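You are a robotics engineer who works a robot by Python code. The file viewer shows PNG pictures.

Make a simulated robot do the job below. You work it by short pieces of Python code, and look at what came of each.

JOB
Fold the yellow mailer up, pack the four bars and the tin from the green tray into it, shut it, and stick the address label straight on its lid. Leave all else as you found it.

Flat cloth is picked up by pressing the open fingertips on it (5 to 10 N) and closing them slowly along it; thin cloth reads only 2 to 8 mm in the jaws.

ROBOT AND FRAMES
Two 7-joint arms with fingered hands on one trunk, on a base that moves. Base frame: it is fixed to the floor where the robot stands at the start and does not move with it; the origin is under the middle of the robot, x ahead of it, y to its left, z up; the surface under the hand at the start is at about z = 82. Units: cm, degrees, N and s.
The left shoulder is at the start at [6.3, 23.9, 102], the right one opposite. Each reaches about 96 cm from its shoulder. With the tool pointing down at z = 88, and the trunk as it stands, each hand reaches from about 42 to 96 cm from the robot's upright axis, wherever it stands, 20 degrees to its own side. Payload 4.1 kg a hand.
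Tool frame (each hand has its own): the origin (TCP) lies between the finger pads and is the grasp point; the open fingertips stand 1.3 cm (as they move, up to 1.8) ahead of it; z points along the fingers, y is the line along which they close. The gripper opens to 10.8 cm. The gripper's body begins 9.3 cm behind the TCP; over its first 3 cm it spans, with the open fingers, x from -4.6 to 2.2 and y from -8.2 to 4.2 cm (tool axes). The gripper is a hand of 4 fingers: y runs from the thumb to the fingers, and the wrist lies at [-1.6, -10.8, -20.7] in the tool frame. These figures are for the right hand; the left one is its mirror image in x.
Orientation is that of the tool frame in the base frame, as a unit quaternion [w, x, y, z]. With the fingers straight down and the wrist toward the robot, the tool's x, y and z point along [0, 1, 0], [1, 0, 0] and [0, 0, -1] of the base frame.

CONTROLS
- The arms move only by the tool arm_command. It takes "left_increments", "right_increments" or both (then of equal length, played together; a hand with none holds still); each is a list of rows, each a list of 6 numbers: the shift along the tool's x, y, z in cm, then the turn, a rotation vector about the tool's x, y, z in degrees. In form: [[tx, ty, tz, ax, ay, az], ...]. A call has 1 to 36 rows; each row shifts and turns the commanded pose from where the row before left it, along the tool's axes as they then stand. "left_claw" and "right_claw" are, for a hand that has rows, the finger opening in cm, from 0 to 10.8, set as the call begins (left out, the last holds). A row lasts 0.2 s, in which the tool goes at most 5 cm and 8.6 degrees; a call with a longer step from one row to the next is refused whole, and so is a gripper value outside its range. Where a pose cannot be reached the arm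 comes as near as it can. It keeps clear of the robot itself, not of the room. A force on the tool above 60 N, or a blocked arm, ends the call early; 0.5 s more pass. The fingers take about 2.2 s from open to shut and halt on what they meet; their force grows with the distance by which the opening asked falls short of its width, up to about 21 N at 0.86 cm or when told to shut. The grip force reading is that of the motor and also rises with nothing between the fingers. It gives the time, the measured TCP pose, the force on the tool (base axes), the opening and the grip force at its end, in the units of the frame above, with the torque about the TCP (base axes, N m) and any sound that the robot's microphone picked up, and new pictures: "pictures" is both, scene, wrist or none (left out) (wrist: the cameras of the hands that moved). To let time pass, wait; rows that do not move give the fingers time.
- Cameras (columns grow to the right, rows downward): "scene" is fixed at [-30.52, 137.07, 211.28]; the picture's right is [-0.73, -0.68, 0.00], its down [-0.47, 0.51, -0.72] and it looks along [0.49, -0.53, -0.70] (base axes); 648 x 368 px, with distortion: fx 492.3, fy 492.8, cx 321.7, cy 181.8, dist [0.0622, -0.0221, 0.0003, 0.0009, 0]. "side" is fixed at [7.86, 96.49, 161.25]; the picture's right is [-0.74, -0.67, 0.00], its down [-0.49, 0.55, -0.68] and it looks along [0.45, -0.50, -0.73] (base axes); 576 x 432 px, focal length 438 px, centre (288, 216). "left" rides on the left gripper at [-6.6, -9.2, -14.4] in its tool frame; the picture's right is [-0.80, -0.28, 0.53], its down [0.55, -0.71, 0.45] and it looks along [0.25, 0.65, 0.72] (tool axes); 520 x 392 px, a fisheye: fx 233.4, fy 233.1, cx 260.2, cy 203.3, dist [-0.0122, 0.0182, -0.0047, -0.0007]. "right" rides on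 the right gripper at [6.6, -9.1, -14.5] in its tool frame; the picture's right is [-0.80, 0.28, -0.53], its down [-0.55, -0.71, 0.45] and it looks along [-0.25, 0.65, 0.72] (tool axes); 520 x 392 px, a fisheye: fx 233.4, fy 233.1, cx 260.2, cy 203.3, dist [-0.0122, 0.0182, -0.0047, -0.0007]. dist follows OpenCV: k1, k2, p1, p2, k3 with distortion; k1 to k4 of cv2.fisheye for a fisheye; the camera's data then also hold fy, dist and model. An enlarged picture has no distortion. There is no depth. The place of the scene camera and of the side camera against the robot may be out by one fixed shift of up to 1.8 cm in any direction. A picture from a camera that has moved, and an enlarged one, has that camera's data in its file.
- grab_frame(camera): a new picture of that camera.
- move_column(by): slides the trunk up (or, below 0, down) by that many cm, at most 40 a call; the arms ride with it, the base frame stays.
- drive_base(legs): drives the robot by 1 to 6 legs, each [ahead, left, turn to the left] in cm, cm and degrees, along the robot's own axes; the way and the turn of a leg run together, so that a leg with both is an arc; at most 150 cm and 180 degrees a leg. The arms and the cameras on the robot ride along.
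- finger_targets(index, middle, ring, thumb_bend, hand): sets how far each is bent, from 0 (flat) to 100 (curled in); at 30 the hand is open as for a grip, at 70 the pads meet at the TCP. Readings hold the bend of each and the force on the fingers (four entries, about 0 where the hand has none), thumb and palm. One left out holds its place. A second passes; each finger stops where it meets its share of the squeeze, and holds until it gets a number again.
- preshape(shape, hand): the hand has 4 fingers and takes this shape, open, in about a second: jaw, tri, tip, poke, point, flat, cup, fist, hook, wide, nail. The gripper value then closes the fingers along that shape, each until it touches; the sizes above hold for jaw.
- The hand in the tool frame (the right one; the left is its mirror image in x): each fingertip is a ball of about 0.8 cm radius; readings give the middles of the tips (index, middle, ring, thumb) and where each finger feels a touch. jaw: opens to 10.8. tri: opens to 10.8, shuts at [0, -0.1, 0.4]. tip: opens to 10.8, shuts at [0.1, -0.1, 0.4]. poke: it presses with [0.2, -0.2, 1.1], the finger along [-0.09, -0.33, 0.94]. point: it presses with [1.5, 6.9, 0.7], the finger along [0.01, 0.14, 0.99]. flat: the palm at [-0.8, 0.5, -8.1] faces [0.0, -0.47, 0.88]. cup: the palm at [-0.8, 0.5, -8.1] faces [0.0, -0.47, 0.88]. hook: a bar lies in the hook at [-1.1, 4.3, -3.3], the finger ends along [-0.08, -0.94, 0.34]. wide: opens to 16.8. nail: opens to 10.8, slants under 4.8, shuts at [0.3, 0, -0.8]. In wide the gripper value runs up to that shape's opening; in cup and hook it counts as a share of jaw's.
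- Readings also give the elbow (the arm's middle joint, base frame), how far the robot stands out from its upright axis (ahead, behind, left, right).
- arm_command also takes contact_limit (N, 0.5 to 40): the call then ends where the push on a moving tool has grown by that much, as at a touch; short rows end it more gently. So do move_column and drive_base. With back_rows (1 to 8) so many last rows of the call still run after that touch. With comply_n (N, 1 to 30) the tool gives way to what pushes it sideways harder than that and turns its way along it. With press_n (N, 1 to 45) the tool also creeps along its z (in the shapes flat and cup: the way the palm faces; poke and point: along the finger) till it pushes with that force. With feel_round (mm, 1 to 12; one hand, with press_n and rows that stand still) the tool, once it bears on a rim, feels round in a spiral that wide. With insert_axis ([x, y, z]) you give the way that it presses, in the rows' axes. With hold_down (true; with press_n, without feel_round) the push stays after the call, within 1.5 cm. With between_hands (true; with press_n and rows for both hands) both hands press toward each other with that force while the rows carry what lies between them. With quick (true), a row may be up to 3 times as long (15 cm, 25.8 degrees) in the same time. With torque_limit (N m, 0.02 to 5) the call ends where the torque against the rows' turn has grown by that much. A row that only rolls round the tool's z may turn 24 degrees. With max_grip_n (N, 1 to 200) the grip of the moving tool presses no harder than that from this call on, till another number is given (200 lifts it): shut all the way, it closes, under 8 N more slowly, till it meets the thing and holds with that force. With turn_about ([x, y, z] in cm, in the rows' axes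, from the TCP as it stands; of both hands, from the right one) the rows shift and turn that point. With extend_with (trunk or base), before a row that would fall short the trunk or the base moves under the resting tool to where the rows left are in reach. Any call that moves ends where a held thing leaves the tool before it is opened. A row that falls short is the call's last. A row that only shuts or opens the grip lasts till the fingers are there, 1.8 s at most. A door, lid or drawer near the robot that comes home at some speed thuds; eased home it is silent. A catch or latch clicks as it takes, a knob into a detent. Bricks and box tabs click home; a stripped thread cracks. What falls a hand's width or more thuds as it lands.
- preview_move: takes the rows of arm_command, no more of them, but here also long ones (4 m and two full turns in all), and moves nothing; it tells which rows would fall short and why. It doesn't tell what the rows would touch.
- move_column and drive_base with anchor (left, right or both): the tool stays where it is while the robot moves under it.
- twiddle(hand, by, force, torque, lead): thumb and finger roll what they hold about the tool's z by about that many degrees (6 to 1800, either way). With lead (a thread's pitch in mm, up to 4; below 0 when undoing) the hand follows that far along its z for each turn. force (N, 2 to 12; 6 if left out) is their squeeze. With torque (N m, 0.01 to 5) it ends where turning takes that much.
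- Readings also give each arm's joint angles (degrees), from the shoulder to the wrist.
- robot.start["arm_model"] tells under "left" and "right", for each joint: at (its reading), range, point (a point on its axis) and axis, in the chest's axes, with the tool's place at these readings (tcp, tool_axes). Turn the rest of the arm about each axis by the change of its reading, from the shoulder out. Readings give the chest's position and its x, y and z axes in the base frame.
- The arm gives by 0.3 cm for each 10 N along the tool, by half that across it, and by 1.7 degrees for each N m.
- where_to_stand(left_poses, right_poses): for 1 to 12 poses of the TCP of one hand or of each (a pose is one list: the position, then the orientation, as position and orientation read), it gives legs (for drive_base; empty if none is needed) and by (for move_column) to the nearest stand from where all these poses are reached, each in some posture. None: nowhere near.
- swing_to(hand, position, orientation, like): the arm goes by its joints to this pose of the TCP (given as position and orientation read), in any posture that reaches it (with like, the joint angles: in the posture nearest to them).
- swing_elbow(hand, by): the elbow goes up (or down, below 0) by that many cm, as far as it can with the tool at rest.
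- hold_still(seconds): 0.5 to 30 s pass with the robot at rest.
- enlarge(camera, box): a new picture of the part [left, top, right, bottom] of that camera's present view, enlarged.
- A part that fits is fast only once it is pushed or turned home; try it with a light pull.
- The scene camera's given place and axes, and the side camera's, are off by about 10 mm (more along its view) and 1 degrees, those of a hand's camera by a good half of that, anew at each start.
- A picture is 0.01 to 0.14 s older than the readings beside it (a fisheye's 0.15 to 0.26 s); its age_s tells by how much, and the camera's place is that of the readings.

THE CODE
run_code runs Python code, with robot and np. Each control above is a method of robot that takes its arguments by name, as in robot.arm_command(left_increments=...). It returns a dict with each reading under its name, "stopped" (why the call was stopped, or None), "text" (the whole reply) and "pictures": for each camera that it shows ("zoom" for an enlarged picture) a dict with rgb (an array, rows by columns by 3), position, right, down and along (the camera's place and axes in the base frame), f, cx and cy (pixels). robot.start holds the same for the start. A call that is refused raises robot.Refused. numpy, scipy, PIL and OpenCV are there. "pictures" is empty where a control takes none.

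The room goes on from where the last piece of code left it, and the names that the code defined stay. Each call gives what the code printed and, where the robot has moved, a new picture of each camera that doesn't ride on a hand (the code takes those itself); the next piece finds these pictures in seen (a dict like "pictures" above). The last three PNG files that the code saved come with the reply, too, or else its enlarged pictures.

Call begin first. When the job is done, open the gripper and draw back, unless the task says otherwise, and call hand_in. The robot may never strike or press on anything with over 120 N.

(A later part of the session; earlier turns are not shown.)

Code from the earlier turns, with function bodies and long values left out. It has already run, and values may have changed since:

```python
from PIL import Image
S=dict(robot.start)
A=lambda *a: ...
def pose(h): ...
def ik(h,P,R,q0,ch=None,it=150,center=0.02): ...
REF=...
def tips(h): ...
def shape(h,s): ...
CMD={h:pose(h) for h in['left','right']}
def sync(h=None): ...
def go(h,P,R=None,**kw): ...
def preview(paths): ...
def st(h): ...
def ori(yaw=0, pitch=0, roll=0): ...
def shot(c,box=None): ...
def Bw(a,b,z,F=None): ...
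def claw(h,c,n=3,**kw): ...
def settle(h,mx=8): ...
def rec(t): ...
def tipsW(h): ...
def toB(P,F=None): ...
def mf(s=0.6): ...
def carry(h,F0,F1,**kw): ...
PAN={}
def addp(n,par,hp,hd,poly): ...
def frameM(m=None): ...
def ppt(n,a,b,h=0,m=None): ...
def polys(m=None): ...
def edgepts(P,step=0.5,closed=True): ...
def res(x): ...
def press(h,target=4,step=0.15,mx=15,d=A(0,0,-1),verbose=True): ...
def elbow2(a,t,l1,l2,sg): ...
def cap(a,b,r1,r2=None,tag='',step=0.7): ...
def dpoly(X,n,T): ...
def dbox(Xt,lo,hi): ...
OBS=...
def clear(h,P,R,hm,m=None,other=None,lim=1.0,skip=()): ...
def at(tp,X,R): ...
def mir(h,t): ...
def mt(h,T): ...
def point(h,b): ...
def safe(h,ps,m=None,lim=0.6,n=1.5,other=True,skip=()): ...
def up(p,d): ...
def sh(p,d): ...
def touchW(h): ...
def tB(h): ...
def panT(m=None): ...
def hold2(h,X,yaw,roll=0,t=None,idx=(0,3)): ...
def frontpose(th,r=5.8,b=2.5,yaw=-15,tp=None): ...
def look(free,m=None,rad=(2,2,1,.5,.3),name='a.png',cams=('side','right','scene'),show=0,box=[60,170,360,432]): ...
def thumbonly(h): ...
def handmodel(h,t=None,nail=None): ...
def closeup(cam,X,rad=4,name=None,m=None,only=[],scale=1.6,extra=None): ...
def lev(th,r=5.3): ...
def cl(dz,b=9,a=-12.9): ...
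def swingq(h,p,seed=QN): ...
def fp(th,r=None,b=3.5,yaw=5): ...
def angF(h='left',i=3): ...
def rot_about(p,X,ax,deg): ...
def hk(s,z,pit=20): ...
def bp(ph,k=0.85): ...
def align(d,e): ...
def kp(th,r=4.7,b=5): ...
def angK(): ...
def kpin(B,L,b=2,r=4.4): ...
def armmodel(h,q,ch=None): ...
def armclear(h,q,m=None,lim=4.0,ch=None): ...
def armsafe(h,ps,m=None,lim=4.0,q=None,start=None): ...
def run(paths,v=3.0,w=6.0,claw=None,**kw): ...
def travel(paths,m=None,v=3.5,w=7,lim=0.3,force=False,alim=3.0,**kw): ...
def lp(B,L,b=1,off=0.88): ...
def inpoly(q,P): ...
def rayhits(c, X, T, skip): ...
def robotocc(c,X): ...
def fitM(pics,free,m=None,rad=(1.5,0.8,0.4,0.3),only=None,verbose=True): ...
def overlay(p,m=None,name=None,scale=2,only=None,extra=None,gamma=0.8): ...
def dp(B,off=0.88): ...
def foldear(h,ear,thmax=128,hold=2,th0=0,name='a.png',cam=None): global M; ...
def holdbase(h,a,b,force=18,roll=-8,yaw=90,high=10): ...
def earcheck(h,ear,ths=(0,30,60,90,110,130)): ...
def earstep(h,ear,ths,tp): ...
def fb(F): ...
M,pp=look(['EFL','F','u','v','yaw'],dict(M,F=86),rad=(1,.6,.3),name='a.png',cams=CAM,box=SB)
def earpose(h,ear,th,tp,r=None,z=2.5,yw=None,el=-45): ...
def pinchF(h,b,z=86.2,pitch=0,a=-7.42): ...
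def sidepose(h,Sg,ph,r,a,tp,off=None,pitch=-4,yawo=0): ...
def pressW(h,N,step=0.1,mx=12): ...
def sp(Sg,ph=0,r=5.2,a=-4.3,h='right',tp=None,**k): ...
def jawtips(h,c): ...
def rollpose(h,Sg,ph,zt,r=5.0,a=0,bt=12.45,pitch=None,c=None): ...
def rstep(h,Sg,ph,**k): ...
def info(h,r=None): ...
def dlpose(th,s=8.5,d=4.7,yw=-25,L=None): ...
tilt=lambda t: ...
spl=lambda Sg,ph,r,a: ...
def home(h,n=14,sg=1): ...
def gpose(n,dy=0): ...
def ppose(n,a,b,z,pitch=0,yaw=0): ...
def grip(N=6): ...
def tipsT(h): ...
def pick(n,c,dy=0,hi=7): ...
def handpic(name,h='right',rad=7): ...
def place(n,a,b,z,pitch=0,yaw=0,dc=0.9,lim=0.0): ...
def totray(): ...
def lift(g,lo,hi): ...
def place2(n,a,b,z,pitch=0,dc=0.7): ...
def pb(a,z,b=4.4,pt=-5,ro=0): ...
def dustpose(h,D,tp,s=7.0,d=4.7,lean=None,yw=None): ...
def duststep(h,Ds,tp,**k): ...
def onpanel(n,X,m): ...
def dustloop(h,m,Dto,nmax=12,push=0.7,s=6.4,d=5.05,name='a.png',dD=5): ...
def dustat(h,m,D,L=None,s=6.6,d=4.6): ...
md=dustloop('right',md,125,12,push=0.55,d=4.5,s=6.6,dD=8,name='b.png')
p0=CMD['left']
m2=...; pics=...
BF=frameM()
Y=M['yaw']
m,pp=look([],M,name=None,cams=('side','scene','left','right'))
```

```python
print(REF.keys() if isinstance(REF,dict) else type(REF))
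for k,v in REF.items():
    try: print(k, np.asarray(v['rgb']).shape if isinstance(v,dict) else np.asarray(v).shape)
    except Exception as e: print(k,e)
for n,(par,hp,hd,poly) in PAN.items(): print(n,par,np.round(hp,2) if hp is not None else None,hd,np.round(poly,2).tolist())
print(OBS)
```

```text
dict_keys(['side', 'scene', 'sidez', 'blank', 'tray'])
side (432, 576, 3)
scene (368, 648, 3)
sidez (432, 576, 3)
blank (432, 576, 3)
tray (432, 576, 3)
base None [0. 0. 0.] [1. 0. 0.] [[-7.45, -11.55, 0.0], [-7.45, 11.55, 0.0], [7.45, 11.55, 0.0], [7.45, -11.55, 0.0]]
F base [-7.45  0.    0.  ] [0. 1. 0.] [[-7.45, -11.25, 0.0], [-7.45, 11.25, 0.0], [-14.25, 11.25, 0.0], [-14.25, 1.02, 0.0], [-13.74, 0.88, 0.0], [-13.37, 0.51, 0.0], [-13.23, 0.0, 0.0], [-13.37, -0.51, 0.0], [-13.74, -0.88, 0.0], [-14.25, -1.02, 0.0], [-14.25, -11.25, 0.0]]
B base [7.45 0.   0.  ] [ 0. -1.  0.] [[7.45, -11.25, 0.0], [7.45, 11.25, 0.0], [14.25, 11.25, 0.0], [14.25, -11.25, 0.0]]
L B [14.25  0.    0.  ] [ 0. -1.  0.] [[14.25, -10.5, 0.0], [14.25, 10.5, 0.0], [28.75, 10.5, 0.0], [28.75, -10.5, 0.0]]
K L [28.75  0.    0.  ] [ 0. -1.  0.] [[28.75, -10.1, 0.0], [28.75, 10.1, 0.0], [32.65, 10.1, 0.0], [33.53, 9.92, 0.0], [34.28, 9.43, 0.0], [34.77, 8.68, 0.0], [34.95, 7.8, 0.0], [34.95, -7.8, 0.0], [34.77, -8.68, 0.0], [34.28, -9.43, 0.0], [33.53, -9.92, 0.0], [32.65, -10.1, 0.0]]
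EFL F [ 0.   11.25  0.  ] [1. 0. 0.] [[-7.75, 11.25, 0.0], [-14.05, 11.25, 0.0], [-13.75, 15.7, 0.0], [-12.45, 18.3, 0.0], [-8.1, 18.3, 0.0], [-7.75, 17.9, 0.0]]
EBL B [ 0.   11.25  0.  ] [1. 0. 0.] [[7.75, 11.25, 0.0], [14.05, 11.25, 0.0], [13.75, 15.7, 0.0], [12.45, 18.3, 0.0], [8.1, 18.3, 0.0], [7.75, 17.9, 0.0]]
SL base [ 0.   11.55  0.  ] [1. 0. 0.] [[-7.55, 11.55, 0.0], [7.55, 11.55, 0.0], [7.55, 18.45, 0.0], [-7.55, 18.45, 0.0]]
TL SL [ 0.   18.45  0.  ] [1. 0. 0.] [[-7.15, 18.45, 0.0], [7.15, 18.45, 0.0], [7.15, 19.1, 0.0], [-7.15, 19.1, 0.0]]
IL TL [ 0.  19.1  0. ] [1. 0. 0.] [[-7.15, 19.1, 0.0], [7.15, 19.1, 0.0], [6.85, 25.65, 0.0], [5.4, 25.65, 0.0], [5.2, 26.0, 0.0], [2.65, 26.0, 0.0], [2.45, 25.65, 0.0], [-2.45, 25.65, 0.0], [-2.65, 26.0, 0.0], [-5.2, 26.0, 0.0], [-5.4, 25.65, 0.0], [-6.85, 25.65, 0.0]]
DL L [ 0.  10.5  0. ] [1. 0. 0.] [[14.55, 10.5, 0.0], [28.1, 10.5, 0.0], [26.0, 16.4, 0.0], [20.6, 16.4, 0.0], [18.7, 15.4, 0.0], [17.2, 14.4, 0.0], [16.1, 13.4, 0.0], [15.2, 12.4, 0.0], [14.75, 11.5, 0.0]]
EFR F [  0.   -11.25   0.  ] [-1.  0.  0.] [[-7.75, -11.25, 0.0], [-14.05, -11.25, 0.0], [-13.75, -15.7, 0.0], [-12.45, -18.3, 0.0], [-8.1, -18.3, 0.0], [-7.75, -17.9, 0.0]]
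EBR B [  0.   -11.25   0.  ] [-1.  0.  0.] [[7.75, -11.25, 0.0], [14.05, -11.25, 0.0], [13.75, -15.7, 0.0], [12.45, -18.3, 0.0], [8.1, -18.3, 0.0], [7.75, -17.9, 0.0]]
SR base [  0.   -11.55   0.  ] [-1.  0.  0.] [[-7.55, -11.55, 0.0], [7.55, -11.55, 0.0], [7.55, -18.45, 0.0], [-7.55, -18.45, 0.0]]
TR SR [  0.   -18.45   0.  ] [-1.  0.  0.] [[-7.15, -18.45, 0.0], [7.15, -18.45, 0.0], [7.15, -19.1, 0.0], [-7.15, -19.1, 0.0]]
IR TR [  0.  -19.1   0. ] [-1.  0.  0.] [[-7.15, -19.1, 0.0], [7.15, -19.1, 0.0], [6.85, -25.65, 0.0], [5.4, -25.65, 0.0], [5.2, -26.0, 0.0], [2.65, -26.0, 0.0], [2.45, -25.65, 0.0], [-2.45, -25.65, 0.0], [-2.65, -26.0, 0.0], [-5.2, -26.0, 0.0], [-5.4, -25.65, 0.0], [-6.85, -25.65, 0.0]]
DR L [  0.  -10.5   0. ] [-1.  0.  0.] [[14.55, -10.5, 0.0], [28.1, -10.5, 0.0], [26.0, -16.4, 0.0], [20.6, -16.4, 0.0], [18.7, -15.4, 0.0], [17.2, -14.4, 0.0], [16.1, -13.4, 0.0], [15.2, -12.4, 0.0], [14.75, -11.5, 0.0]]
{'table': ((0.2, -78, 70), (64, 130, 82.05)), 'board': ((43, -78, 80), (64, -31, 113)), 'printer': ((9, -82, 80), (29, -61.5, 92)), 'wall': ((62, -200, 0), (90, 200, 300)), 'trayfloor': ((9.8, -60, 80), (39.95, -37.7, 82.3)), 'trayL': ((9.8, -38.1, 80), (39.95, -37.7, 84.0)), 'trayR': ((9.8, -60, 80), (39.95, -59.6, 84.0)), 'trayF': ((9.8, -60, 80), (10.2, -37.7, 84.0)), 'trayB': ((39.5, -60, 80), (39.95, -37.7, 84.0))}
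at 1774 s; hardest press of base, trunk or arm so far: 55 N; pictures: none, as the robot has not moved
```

```python
BF=frameM(); Y=M['yaw']
hm=handmodel('left')
for roll in(-45,-55,-65):
  for b,z in[(7.0,85.8),(7.5,85.8),(6.5,85.8)]:
    R=ori(Y,0,roll); P=Bw(0,b,z)
    tw=toB(tips('left')@R.T+P)
    worst={}
    for L in (0,20,40,60,80,92):
        m=dict(M,L=L)
        for k,v in clear('left',P,R,hm,m,None,1.0).items(): worst[k]=min(worst.get(k,9),v)
    q,e,a_,mg=ik('left',P,R,S['left_joint angles'])
    print(roll,b,z,np.round(tw,1).tolist(),worst,np.round(q),round(e,2),round(mg),armclear('left',q,M,4))
```

```text
-45 7.0 85.8 [[9.1, 7.7, 87.8], [9.2, 9.0, 86.5], [9.1, 10.6, 85.5], [-9.0, 8.8, 86.2]] {'F:thb': -0.4, 'F:thbtip': 0.1, 'B:mid': -0.1, 'B:ring': 0.1, 'B:ringtip': 0.1, 'B:idx': -0.4, 'B:midtip': 0.2, 'B:idxtip': -0.3, 'L:mid': 0.2, 'L:idx': -0.9, 'L:midtip': 0.7, 'L:idxtip': -0.3, 'EFL:thb': -0.3, 'EFL:thbtip': 0.6, 'EBL:mid': -0.0, 'EBL:ring': 0.1, 'EBL:ringtip': 0.1, 'EBL:idx': 0.9, 'EBL:midtip': 0.6, 'SL:thb': -0.6, 'SL:mid': 0.3, 'SL:ring': 0.1, 'SL:thbtip': 0.6, 'SL:ringtip': 0.2, 'SL:idx': 0.9, 'TL:thb': -0.5, 'TL:mid': 0.7, 'TL:thbtip': 0.8, 'TL:idx': 0.6, 'IL:thb': -0.4, 'IL:mid': 0.8, 'IL:ring': 0.9, 'IL:thbtip': 0.4, 'IL:ringtip': 1.0, 'IL:idx': 0.6, 'DL:mid': 0.4, 'DL:palm': 0.5, 'DL:idx': -1.0, 'DL:midtip': 0.7, 'DL:idxtip': 0.9, 'L:palm': 0.9, 'DL:thb': 0.5, 'L:thb': 0.3, 'K:thb': 0.5} [ 13.  21. -26. 114.  27. -57.  59.] 0.0 30 {}
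-45 7.5 85.8 [[9.1, 8.2, 87.8], [9.2, 9.5, 86.5], [9.1, 11.1, 85.5], [-9.0, 9.3, 86.2]] {'F:thb': -0.3, 'F:thbtip': 0.1, 'B:mid': 0.1, 'B:ring': 0.4, 'B:ringtip': 0.3, 'B:idx': -0.4, 'B:midtip': 0.2, 'B:idxtip': -0.3, 'L:mid': 0.5, 'L:idx': -0.9, 'L:midtip': 0.7, 'L:idxtip': -0.3, 'EFL:thb': -0.3, 'EFL:thbtip': 0.3, 'EBL:mid': 0.1, 'EBL:ring': 0.4, 'EBL:ringtip': 0.3, 'EBL:idx': 0.5, 'EBL:midtip': 0.3, 'SL:thb': -0.8, 'SL:mid': 0.4, 'SL:ring': 0.4, 'SL:thbtip': 0.2, 'SL:ringtip': 0.4, 'SL:idx': 0.6, 'SL:midtip': 0.7, 'TL:thb': -0.5, 'TL:mid': 0.8, 'TL:thbtip': 0.7, 'TL:idx': 0.4, 'IL:thb': -0.2, 'IL:mid': 0.9, 'IL:thbtip': 0.2, 'IL:idx': 0.4, 'DL:mid': 0.7, 'DL:idx': -0.8, 'DL:midtip': 0.7, 'DL:idxtip': 0.5, 'DL:palm': 1.0, 'DL:thb': 1.0, 'L:thb': 0.6, 'K:thb': 0.8} [ 12.  21. -26. 114.  28. -57.  58.] 0.0 30 {}
-45 6.5 85.8 [[9.1, 7.2, 87.8], [9.2, 8.5, 86.5], [9.1, 10.1, 85.5], [-9.0, 8.3, 86.2]] {'F:thb': -0.4, 'F:thbtip': 0.1, 'B:mid': -0.2, 'B:ring': -0.2, 'B:ringtip': -0.1, 'B:idx': -0.4, 'B:midtip': 0.2, 'B:idxtip': -0.3, 'L:mid': 0.0, 'L:idx': -0.9, 'L:midtip': 0.7, 'L:idxtip': -0.3, 'EFL:thb': -0.1, 'EFL:thbtip': 1.0, 'EBL:mid': -0.1, 'EBL:ring': -0.2, 'EBL:ringtip': -0.1, 'EBL:midtip': 0.9, 'SL:thb': -0.2, 'SL:mid': 0.2, 'SL:ring': -0.1, 'SL:ringtip': 0.1, 'TL:thb': -0.4, 'TL:mid': 0.4, 'TL:ring': 1.0, 'TL:idx': 0.9, 'IL:thb': -0.4, 'IL:mid': 0.7, 'IL:ring': 0.7, 'IL:thbtip': 0.7, 'IL:ringtip': 0.7, 'IL:idx': 0.9, 'DL:mid': 0.1, 'DL:palm': -0.0, 'DL:idx': -1.0, 'DL:thb': 0.1, 'L:palm': 0.4, 'L:thb': 0.0, 'K:thb': 0.2, 'DL:ring': 0.8, 'DL:ringtip': 1.0, 'DL:midtip': 0.9} [ 13.  21. -27. 114.  26. -57.  59.] 0.0 30 {}
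-55 7.0 85.8 [[9.1, 8.1, 87.6], [9.2, 9.1, 86.2], [9.1, 10.5, 84.9], [-9.0, 8.9, 85.9]] {'F:thb': -0.4, 'F:thbtip': 0.1, 'B:mid': 0.1, 'B:ring': 0.1, 'B:ringtip': 0.2, 'B:idx': -0.6, 'B:midtip': 0.3, 'B:idxtip': -0.3, 'L:mid': 0.9, 'L:idx': -0.9, 'L:idxtip': -0.2, 'EFL:thb': -0.4, 'EFL:thbtip': 0.3, 'EBL:mid': 0.1, 'EBL:ring': 0.1, 'EBL:ringtip': 0.2, 'EBL:idx': 0.0, 'EBL:midtip': 0.4, 'SL:thb': -0.9, 'SL:mid': 0.4, 'SL:ring': 0.2, 'SL:thbtip': 0.3, 'SL:ringtip': 0.2, 'SL:idx': -0.0, 'SL:midtip': 0.8, 'TL:thb': -0.4, 'TL:mid': 1.0, 'TL:idx': -0.1, 'IL:thb': -0.2, 'IL:mid': 0.9, 'IL:thbtip': 0.3, 'IL:idx': -0.1, 'DL:idx': -0.8, 'DL:idxtip': 0.6, 'DL:mid': 0.7, 'L:thb': 0.9, 'K:thb': 0.9, 'DL:midtip': 0.9} [  9.  19. -22. 112.  36. -50.  53.] 0.0 32 {}
-55 7.5 85.8 [[9.1, 8.6, 87.6], [9.2, 9.6, 86.2], [9.1, 11.0, 84.9], [-9.0, 9.4, 85.9]] {'F:thb': -0.2, 'F:thbtip': 0.1, 'B:mid': 0.2, 'B:ring': 0.5, 'B:ringtip': 0.4, 'B:idx': -0.6, 'B:midtip': 0.3, 'B:idxtip': -0.3, 'L:idx': -0.6, 'L:idxtip': -0.2, 'EFL:thb': -0.2, 'EFL:thbtip': 0.1, 'EBL:mid': 0.2, 'EBL:ring': 0.5, 'EBL:ringtip': 0.4, 'EBL:idx': -0.3, 'EBL:midtip': 0.3, 'EBL:idxtip': 0.6, 'SL:thb': -0.7, 'SL:mid': 0.4, 'SL:ring': 0.4, 'SL:thbtip': -0.1, 'SL:ringtip': 0.4, 'SL:idx': -0.3, 'SL:midtip': 0.6, 'TL:thb': -0.1, 'TL:idx': -0.1, 'TL:idxtip': 0.9, 'IL:thb': 0.1, 'IL:thbtip': 0.2, 'IL:idx': -0.0, 'IL:idxtip': 0.8, 'DL:idx': -0.6, 'DL:idxtip': 0.3, 'DL:mid': 1.0, 'DL:midtip': 1.0} [  9.  20. -21. 112.  37. -50.  53.] 0.0 32 {}
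-55 6.5 85.8 [[9.1, 7.6, 87.6], [9.2, 8.6, 86.2], [9.1, 10.0, 84.9], [-9.0, 8.4, 85.9]] {'F:thb': -0.6, 'F:thbtip': 0.1, 'B:mid': -0.0, 'B:ring': -0.1, 'B:ringtip': -0.0, 'B:idx': -0.6, 'B:midtip': 0.3, 'B:idxtip': -0.3, 'L:mid': 0.6, 'L:idx': -0.9, 'L:idxtip': -0.2, 'EFL:thb': -0.6, 'EFL:thbtip': 0.7, 'EBL:mid': -0.0, 'EBL:ring': -0.1, 'EBL:ringtip': -0.0, 'EBL:idx': 0.3, 'EBL:midtip': 0.7, 'SL:thb': -1.0, 'SL:mid': 0.3, 'SL:ring': -0.1, 'SL:thbtip': 0.8, 'SL:ringtip': 0.1, 'SL:idx': 0.2, 'TL:thb': -0.7, 'TL:mid': 0.5, 'TL:idx': 0.1, 'IL:thb': -0.4, 'IL:mid': 0.8, 'IL:ring': 0.8, 'IL:thbtip': 0.5, 'IL:ringtip': 0.8, 'IL:idx': 0.1, 'DL:mid': 0.6, 'DL:idx': -0.8, 'DL:thb': 0.8, 'K:thb': 0.7, 'L:thb': 0.5, 'DL:midtip': 1.0} [ 10.  19. -23. 112.  35. -50.  54.] 0.0 32 {}
-65 7.0 85.8 [[9.1, 8.4, 87.4], [9.2, 9.1, 85.8], [9.1, 10.3, 84.3], [-9.0, 8.8, 85.5]] {'F:thb': -0.3, 'F:thbtip': 0.1, 'B:mid': 0.2, 'B:ring': 0.1, 'B:ringtip': 0.2, 'B:idx': -0.8, 'B:midtip': 0.3, 'B:idxtip': -0.3, 'L:idx': -0.4, 'L:idxtip': 0.2, 'EFL:thb': -0.3, 'EFL:thbtip': 0.2, 'EBL:mid': 0.2, 'EBL:ring': 0.1, 'EBL:ringtip': 0.2, 'EBL:idx': -0.6, 'EBL:midtip': 0.4, 'EBL:idxtip': 0.7, 'SL:thb': -0.7, 'SL:mid': 0.4, 'SL:ring': 0.1, 'SL:thbtip': 0.1, 'SL:ringtip': 0.1, 'SL:idx': -0.7, 'SL:midtip': 0.7, 'TL:thb': 0.5, 'TL:idx': -0.3, 'IL:thb': 0.0, 'IL:thbtip': 0.3, 'IL:idx': -0.0, 'IL:idxtip': 0.9, 'DL:idx': -0.3, 'DL:idxtip': 0.4} [  7.  18. -18. 110.  48. -44.  47.] 0.0 34 {}
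-65 7.5 85.8 [[9.1, 8.9, 87.4], [9.2, 9.6, 85.8], [9.1, 10.8, 84.3], [-9.0, 9.3, 85.5]] {'F:thb': -0.1, 'F:thbtip': 0.1, 'B:mid': 0.3, 'B:ring': 0.5, 'B:ringtip': 0.4, 'B:idx': -0.7, 'B:midtip': 0.3, 'B:idxtip': -0.3, 'L:idx': -0.1, 'L:idxtip': 0.2, 'EFL:thb': -0.1, 'EFL:thbtip': 0.1, 'EBL:mid': 0.3, 'EBL:ring': 0.5, 'EBL:ringtip': 0.4, 'EBL:idx': -0.7, 'EBL:midtip': 0.3, 'EBL:idxtip': 0.3, 'SL:thb': -0.5, 'SL:mid': 0.5, 'SL:ring': 0.3, 'SL:thbtip': -0.2, 'SL:ringtip': 0.3, 'SL:idx': -0.4, 'SL:midtip': 0.6, 'SL:idxtip': 0.7, 'TL:thb': 0.8, 'TL:idx': -0.1, 'TL:idxtip': 0.9, 'IL:thb': 0.2, 'IL:thbtip': 0.3, 'IL:idx': 0.1, 'IL:idxtip': 0.6, 'DL:idx': -0.1, 'DL:idxtip': 0.2} [  7.  18. -18. 110.  49. -44.  46.] 0.0 34 {}
-65 6.5 85.8 [[9.1, 7.9, 87.4], [9.2, 8.6, 85.8], [9.2, 9.8, 84.3], [-9.0, 8.3, 85.5]] {'F:thb': -0.5, 'F:thbtip': 0.1, 'B:mid': 0.1, 'B:ring': -0.0, 'B:ringtip': 0.0, 'B:idx': -0.8, 'B:midtip': 0.3, 'B:idxtip': -0.3, 'L:idx': -0.6, 'L:idxtip': 0.2, 'EFL:thb': -0.5, 'EFL:thbtip': 0.5, 'EBL:mid': 0.1, 'EBL:ring': -0.0, 'EBL:ringtip': 0.0, 'EBL:idx': -0.7, 'EBL:midtip': 0.6, 'SL:thb': -0.9, 'SL:mid': 0.3, 'SL:ring': -0.1, 'SL:thbtip': 0.5, 'SL:ringtip': 0.2, 'SL:idx': -0.8, 'TL:thb': 0.2, 'TL:idx': -0.6, 'IL:thb': -0.2, 'IL:mid': 1.0, 'IL:ring': 0.8, 'IL:thbtip': 0.4, 'IL:ringtip': 0.8, 'IL:idx': -0.3, 'DL:idx': -0.5, 'DL:idxtip': 0.8, 'K:thb': 1.0, 'DL:mid': 1.0} [  8.  18. -19. 109.  47. -43.  48.] 0.0 35 {}
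at 1774 s; hardest press of base, trunk or arm so far: 55 N; pictures: none, as the robot has not moved
```

```python
for pitch in(40,50,60):
  for z in(87.3,87.8):
    P,R=pinchF('left',3.5,z,pitch)
    out=[]
    for c in(3.0,0.4):
        hm=handmodel('left',jawtips('left',c))
        for L in(0,30,40,45,50):
            m=dict(M,B=90,L=L)
            cl={k:v for k,v in clear('left',P,R,hm,m,None,0.8).items() if not k.startswith('F:')}
            if cl: out.append((c,L,cl))
    q,e,a_,mg=ik('left',P,R,S['left_joint angles'])
    print(pitch,z,np.round(toB(jawtips('left',0.4)@R.T+P),1).tolist(),np.round(q),round(e,2),round(mg),armclear('left',q,M,6))
    for o in out: print('    ',o)
```

```text
40 87.3 [[-6.6, 2.7, 87.8], [-6.6, 4.5, 87.8], [-6.8, 6.2, 88.2], [-8.2, 3.4, 86.7]] [  2.   9. -52. 110. -60. -64.  67.] 0.0 32 {}
     (3.0, 40, {'K:mid': 0.6})
     (3.0, 45, {'K:mid': -0.5, 'K:ring': 0.1, 'K:idx': 0.6})
     (3.0, 50, {'K:mid': -0.9, 'K:ring': -0.6, 'K:idx': -0.4})
     (0.4, 45, {'K:mid': 0.3})
     (0.4, 50, {'K:mid': -0.8, 'K:ring': 0.2})
40 87.8 [[-6.6, 2.7, 88.3], [-6.6, 4.5, 88.3], [-6.8, 6.2, 88.7], [-8.2, 3.4, 87.2]] [  3.   9. -52. 110. -60. -65.  67.] 0.0 32 {}
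     (3.0, 40, {'K:mid': 0.2})
     (3.0, 45, {'K:mid': -0.9, 'K:ring': -0.1, 'K:idx': 0.2})
     (3.0, 50, {'K:mid': -0.9, 'K:ring': -0.7, 'K:ringtip': 0.8, 'K:idx': -0.5})
     (0.4, 45, {'K:mid': -0.0, 'K:ring': 0.8})
     (0.4, 50, {'K:mid': -0.7, 'K:ring': 0.1})
50 87.3 [[-6.7, 2.7, 88.0], [-6.7, 4.5, 88.0], [-7.0, 6.2, 88.3], [-8.1, 3.4, 86.5]] [  1.  11. -52. 104. -76. -58.  81.] 0.0 34 {}
     (3.0, 45, {'K:mid': 0.1})
     (3.0, 50, {'K:mid': -0.5, 'K:ring': 0.3, 'K:idx': 0.4})
     (0.4, 50, {'K:mid': 0.1})
50 87.8 [[-6.7, 2.7, 88.5], [-6.7, 4.5, 88.5], [-7.0, 6.2, 88.8], [-8.1, 3.4, 87.0]] [  1.  11. -52. 105. -75. -58.  80.] 0.0 34 {}
     (3.0, 45, {'K:mid': 0.0})
     (3.0, 50, {'K:mid': -0.6, 'K:ring': 0.1, 'K:ringtip': 0.7, 'K:idx': 0.2, 'K:midtip': 0.7})
     (0.4, 45, {'K:mid': 0.7})
     (0.4, 50, {'K:mid': 0.0})
60 87.3 [[-6.8, 2.6, 88.1], [-6.8, 4.5, 88.1], [-7.2, 6.2, 88.4], [-7.9, 3.4, 86.4]] [  1.  13. -53.  98. -90. -58.  96.] 0.0 36 {}
     (3.0, 50, {'K:mid': 0.3})
60 87.8 [[-6.8, 2.6, 88.6], [-6.8, 4.5, 88.6], [-7.2, 6.2, 88.9], [-7.9, 3.4, 86.9]] [  1.  13. -53.  99. -90. -58.  95.] 0.0 36 {}
     (3.0, 50, {'K:mid': 0.1, 'K:ring': 0.7, 'K:midtip': 0.7})
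at 1774 s; hardest press of base, trunk or arm so far: 55 N; pictures: none, as the robot has not moved
```

```python
shape('left','jaw'); claw('left',4.0,n=6); settle('left'); print(tips('left'))
tl=tips('left')[1]
RL=ori(Y,40)
stopP=at(tl,Bw(-7.6-0.8-0.9,0,87.6),RL)
p1=(Bw(-20,20,96),ori(Y,30)); p2=sh(stopP,Bw(-4,0,3)-Bw(0,0,0))
travel({'left':[p1,p2,stopP]},M)
st('left'); print(np.round(toB(tipsW('left')),2))
# right hand
go('right',CMD['right'][0]+Bw(0,-3,3)-Bw(0,0,0))
tr=point('right',30); print(tips('right'))
```

```text
[[-0.85  2.77  0.49]
 [ 1.01  2.83  0.45]
 [ 2.66  2.82 -0.05]
 [ 0.2  -2.82  0.24]]
left hand would fall short: row 1, 2 (row 1: joint 3, 4 at its end (1 is at the shoulder); short by 9.8 cm and 26.0 degrees; another posture of the arm reaches the last pose; with extend_with the robot looks for a place from which the rows are in reach)
left fingertips at the last pose, as now bent (base frame): [[39.8, 71.4, 87.4], [39.4, 73.2, 87.6], [38.8, 74.8, 87.9], [35.4, 71.5, 84.0]]
Traceback (most recent call last):
  File "code175", line 6, in <module>
    travel({'left':[p1,p2,stopP]},M)
    ~~~~~~^^^^^^^^^^^^^^^^^^^^^^^^^^
  File "code65", line 51, in travel
    if not t.startswith('every'): print(t); raise RuntimeError('reach')
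                                            ^^^^^^^^^^^^^^^^^^^^^^^^^^^
RuntimeError: reach
at 1778 s; hardest press of base, trunk or arm so far: 55 N; pictures: scene, side
```

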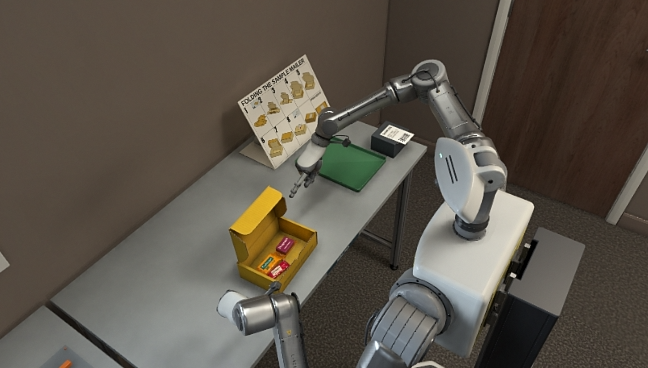

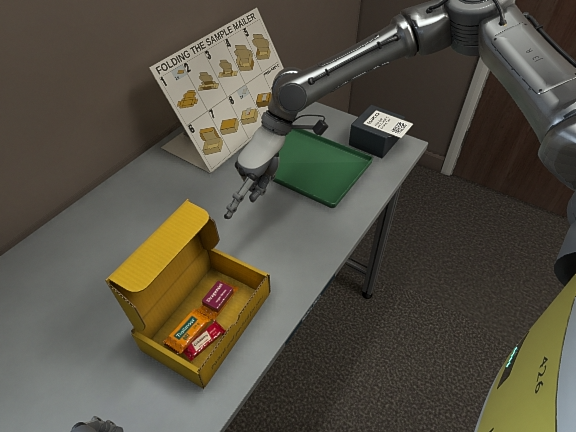

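```python
p=shot('side',[145,5,300,175]); Image.fromarray(np.asarray(p['rgb']).astype('uint8')).resize((1152,864),Image.LANCZOS).save('a.png')
for yw in(0,-12):
    RL=ori(Y+yw,40)
    stopP=at(tl,Bw(-7.6-0.8-0.9,0,87.6),RL); p2=sh(stopP,Bw(-2,0,4)-Bw(0,0,0))
    for p1 in[(Bw(-12,16,96),ori(Y-20,10)),(Bw(-13,10,96),ori(Y-15,15))]:
        print(yw,preview({'left':[p1,p2,stopP]})[:150],safe('left',[p1,p2,stopP],M),armsafe('left',[p1,p2,stopP],M))
    print(ik('left',*stopP,S['left_joint angles']))
```

```text
0 left hand would fall short: row 1 (row 1: the arm would meet the robot's body; short by 0.9 cm and 2.0 degrees; another posture of the arm reaches the {} {}
0 every row is in reach
left fingertips at the last pose, as now bent (base frame): [[39.8, 71.4, 87.4], [39.4, 73.2, 87.6], [38.8, 74.8, 87.9], [35.4,  {} {}
(array([  0.42229409,   5.13153327, -58.37201022, 105.94060534,
       -67.35052007, -67.46112222,  71.33768028]), np.float64(2.785988555564301e-06), np.float64(4.12483097938161e-06), np.float64(28.131533272936014))
-12 left hand would fall short: row 1 (row 1: the arm would meet the robot's body; short by 0.9 cm and 2.0 degrees; another posture of the arm reaches the {} {}
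-12 every row is in reach
left fingertips at the last pose, as now bent (base frame): [[39.4, 71.4, 87.4], [39.4, 73.2, 87.6], [39.1, 74.9, 87.9], [35.1,  {} {}
(array([ -0.98884669,  11.48770864, -56.54280861, 111.78993997,
       -59.55720021, -55.36547741,  65.94663216]), np.float64(3.10727763904654e-08), np.float64(2.1582534310693835e-07), np.float64(32.210060033400595))
at 1778 s; hardest press of base, trunk or arm so far: 55 N; pictures: scene, side, a.png
```

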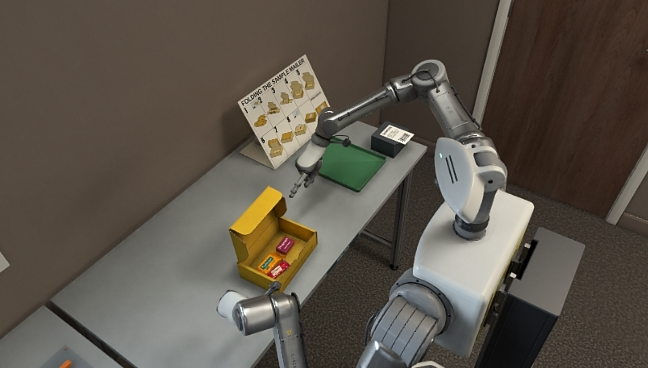

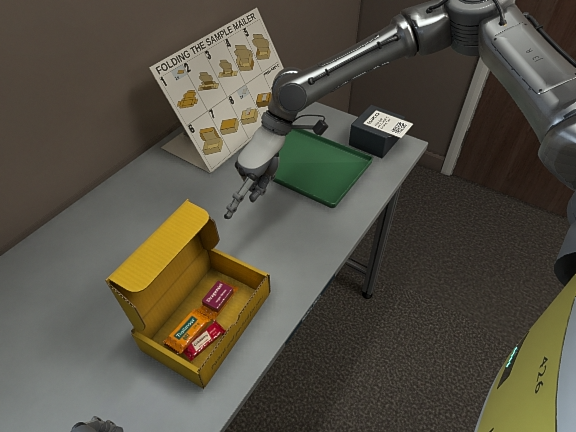

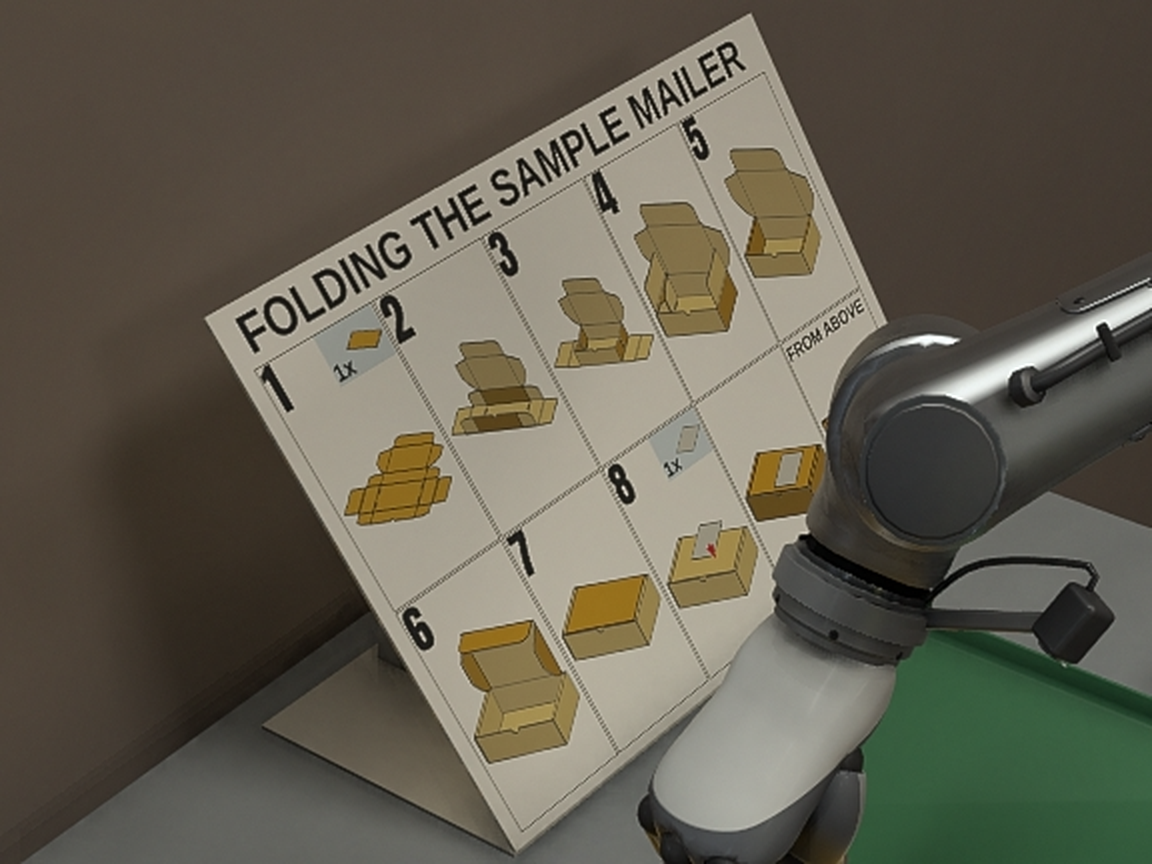

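```python
RL=ori(Y-6,40)
stopP=at(tl,Bw(-7.6-0.8-0.9,0,87.6),RL); p2=sh(stopP,Bw(-2,0,4)-Bw(0,0,0)); p1=(Bw(-13,10,96),ori(Y-15,15))
travel({'left':[p1,p2,stopP]},M)
st('left'); print(np.round(toB(tipsW('left')),2))
go('right',CMD['right'][0]+Bw(0,-3,6)-Bw(0,0,0))
tr=point('right',30); print(tips('right'))
m,pp=look(['u','v','yaw','F','B','L','K','DL','DR'],M,name=None,cams=('side','left','right','scene'))
print({k:round(m[k],1) for k in['u','v','yaw','F','B','L','K','DL','DR']})
overlay(pp[1],m,'a.png',2)
```

```text
left uvz [ 4.04  1.31 86.22] err [ 0.21 -0.13  0.09] F [ 0.3 -0.9  0.4] ff [0.0, 0.0, 0.1, 0.0, 0.1, 0.0] q [4, 11, -61, 109, -62, -67, 72]
[[ -9.31  -1.98  87.63]
 [ -9.11  -0.13  87.7 ]
 [ -9.28   1.54  88.08]
 [-13.63  -0.5   84.22]]
[[ 0.79  6.1   0.41]
 [-1.11 -0.76 -6.26]
 [-2.71 -1.1  -6.81]
 [ 1.13  3.39 -2.86]]
{'u': 15.6, 'v': 3.0, 'yaw': 4.3, 'F': 91.9, 'B': 84.7, 'L': 0.5, 'K': 101.3, 'DL': 84.6, 'DR': 93.7} n 2282 med 0.071
{'u': 15.6, 'v': 3.0, 'yaw': 4.3, 'F': 91.9, 'B': 84.7, 'L': 0.5, 'K': 101.3, 'DL': 84.6, 'DR': 93.7}
at 1786 s; hardest press of base, trunk or arm so far: 55 N; pictures: scene, side, a.png
```

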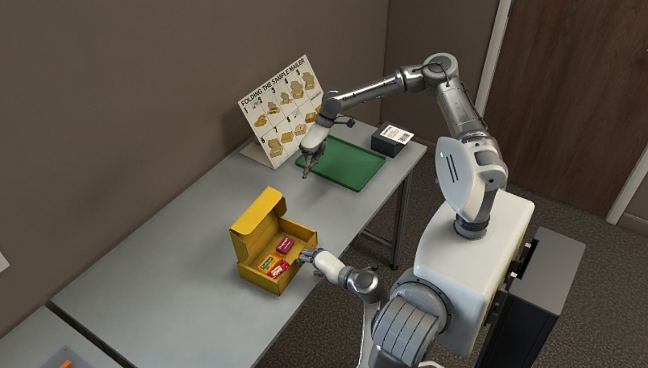

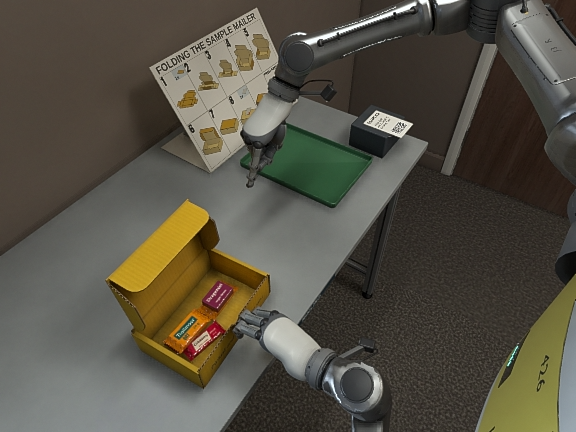

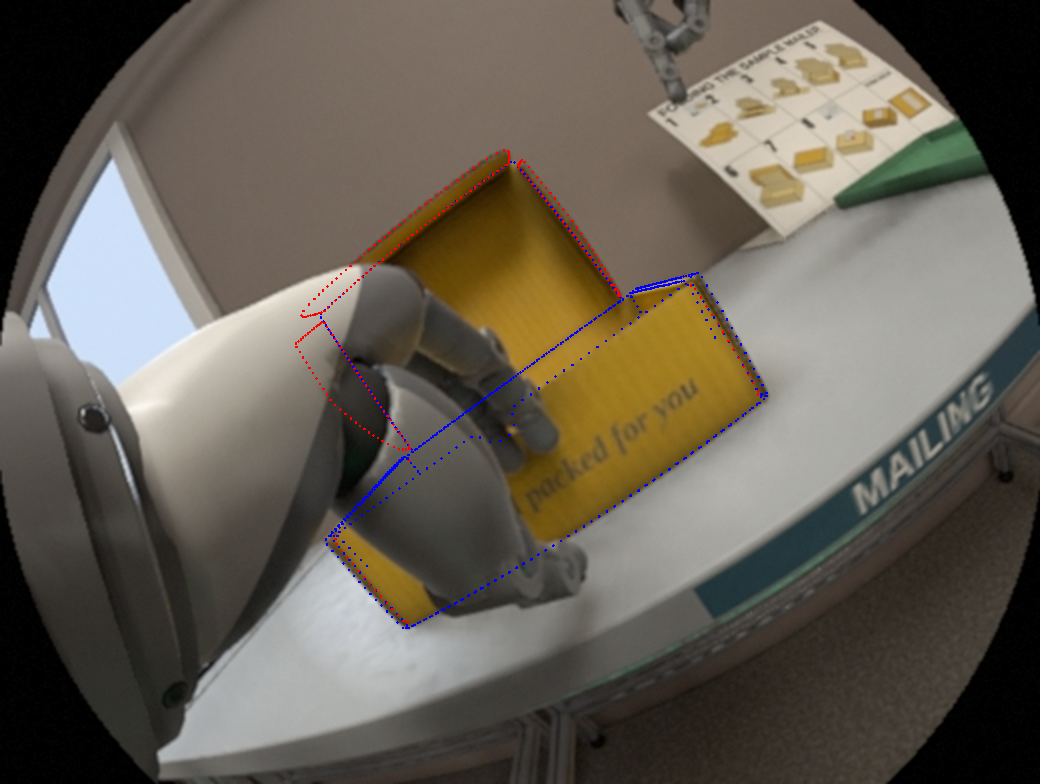

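```python
M=m; BF=frameM(); Y=M['yaw']
go('left',CMD['left'][0]+Bw(0.7,0,0)-Bw(0,0,0),v=1)
RR=ori(Y+80,0)
def lidtip(th,s=12.8,b=-0.5,off=0.95,B=None):
    m=dict(M); 
    if B is not None: m['B']=B
    m['L']=th+90-m['B']
    return ppt('L',14.25+s,b,-off,m)
X0=lidtip(-5,off=2.2)
ps=[at(tr,Bw(11.5,-17,104),RR),at(tr,X0+A(0,0,2),RR),at(tr,X0,RR)]
print(np.round(toB(X0),2))
travel({'right':ps},M)
st('right'); print(np.round(toB(tipsW('right'))[0],2))
hm=handmodel('right')
for th in(0,10,20,30,45,60,75,90):
    P,R=at(tr,lidtip(th,B=90),RR); m=dict(M,B=90,L=th)
    print(th,np.round(toB(lidtip(th,B=90)),1),clear('right',P,R,hm,m,(pose('left'),handmodel('left')),1.0))
print(preview({'right':[at(tr,lidtip(th,B=90),RR) for th in(0,15,30,45,60,75,90)]})[:200])
print(mf(1.0))
```

```text
[ 11.39  -0.5  101.59]
right uvz [ 27.11  -2.65 101.95] err [-0.09  0.13 -0.05] F [0.1 0.6 0.2] ff [0.0, 0.1, 0.1, 0.0, 0.1, 0.1] q [93, 42, -90, 77, 129, -48, -46]
[ 11.28  -0.36 101.56]
0 [  8.4  -0.5 101.9] {'L:thb': 0.6, 'L:thbtip': 0.7, 'L:idx': -0.1, 'L:idxtip': -0.1, 'K:thb': 0.6, 'K:thbtip': 0.7, 'K:idx': -0.1, 'K:idxtip': -0.1}
10 [  6.2  -0.5 101.8] {'L:thb': 0.7, 'L:thbtip': 0.8, 'L:idx': 0.2, 'L:idxtip': 0.1, 'K:thb': 0.7, 'K:thbtip': 0.8, 'K:idx': 0.2, 'K:idxtip': 0.2}
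20 [  4.   -0.5 101.4] {'L:idx': 0.5, 'L:idxtip': 0.1, 'K:idx': 0.5, 'K:idxtip': 0.5}
30 [  1.9  -0.5 100.6] {'L:idx': 0.7, 'L:idxtip': 0.1, 'K:idx': 0.8, 'K:idxtip': 0.7}
45 [-0.9 -0.5 98.8] {'L:idxtip': 0.1, 'K:idxtip': 1.0}
60 [-3.2 -0.5 96.3] {'L:idxtip': 0.1}
75 [-4.7 -0.5 93.3] {'L:idxtip': 0.1}
90 [-5.4 -0.5 90. ] {'L:idxtip': 0.1, 'other:idx': 0.9, 'other:idxtip': 0.8}
every row is in reach
right fingertips at the last pose, as now bent (base frame): [[43.4, 73.7, 90.0], [45.6, 66.8, 96.6], [47.2, 66.6, 97.2], [43.2, 70.9, 93.3]]
{'left': array([-0.31,  0.15,  0.1 ]), 'right': array([ 0.29,  0.04, -0.11])}
at 1791 s; hardest press of base, trunk or arm so far: 55 N; pictures: scene, side
```

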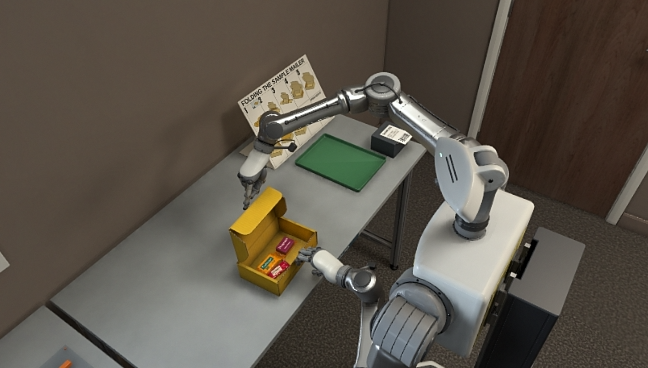

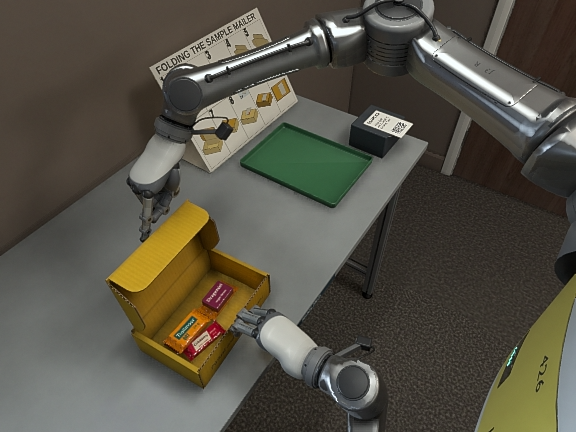

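```python
def lidstep(th,s=12.6,B=88,b=-0.5,v=1.2,dt=0.6):
    r=run({'right':[at(tr,lidtip(th,s=s,B=B,b=b),RR)]},v=v); f=mf(dt)
    print(th,'t',round(S['time'],1) if 'time' in S else '', 'R',f['right'],S['right_finger forces'][0],'L',f['left'],S['left_finger forces'][:3],np.round(toB(tipsW('right'))[0],2))
    return f
for th in(-4,2,8,15,22):
    f=lidstep(th)
    if np.linalg.norm(f['right'])>4: break
m,pp=look(['u','v','yaw','F','B','L','K','DL','DR'],dict(M,B=88,L=th+2),name='a.png',cams=('side','left','right','scene'))
overlay(pp[2],m,'b.png',2); overlay(pp[1],m,'c.png',2)
```

```text
-4 t  R [0.19 0.11 0.21] 0.0 L [ 0.06 -0.11 -0.11] [0.1, 0.0, 0.1] [  9.58  -0.3  101.52]
2 t  R [ 0.51  0.04 -0.29] 0.1 L [-0.44 -0.03  0.49] [0.0, 0.5, 0.0] [  8.18  -0.65 101.76]
8 t  R [ 0.25  0.29 -0.26] 0.1 L [-0.62 -0.24 -0.11] [0.0, 0.7, 0.0] [  6.75  -0.6  101.7 ]
15 t  R [ 1.13 -0.12 -0.09] 0.5 L [-1.26 -0.04  0.59] [0.1, 0.9, 0.0] [  5.35  -0.15 101.54]
22 t  R [1.02 0.09 0.53] 1.2 L [-0.8   0.2   0.47] [0.2, 1.1, 0.0] [ 4.430e+00 -9.000e-02  1.013e+02]
{'u': 15.3, 'v': 2.7, 'yaw': 2.5, 'F': 92.4, 'B': 90.7, 'L': 15.2, 'K': 98.7, 'DL': 83.8, 'DR': 92.2} n 1895 med 0.114
at 1798 s; hardest press of base, trunk or arm so far: 55 N; pictures: scene, side, a.png, b.png, c.png
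```

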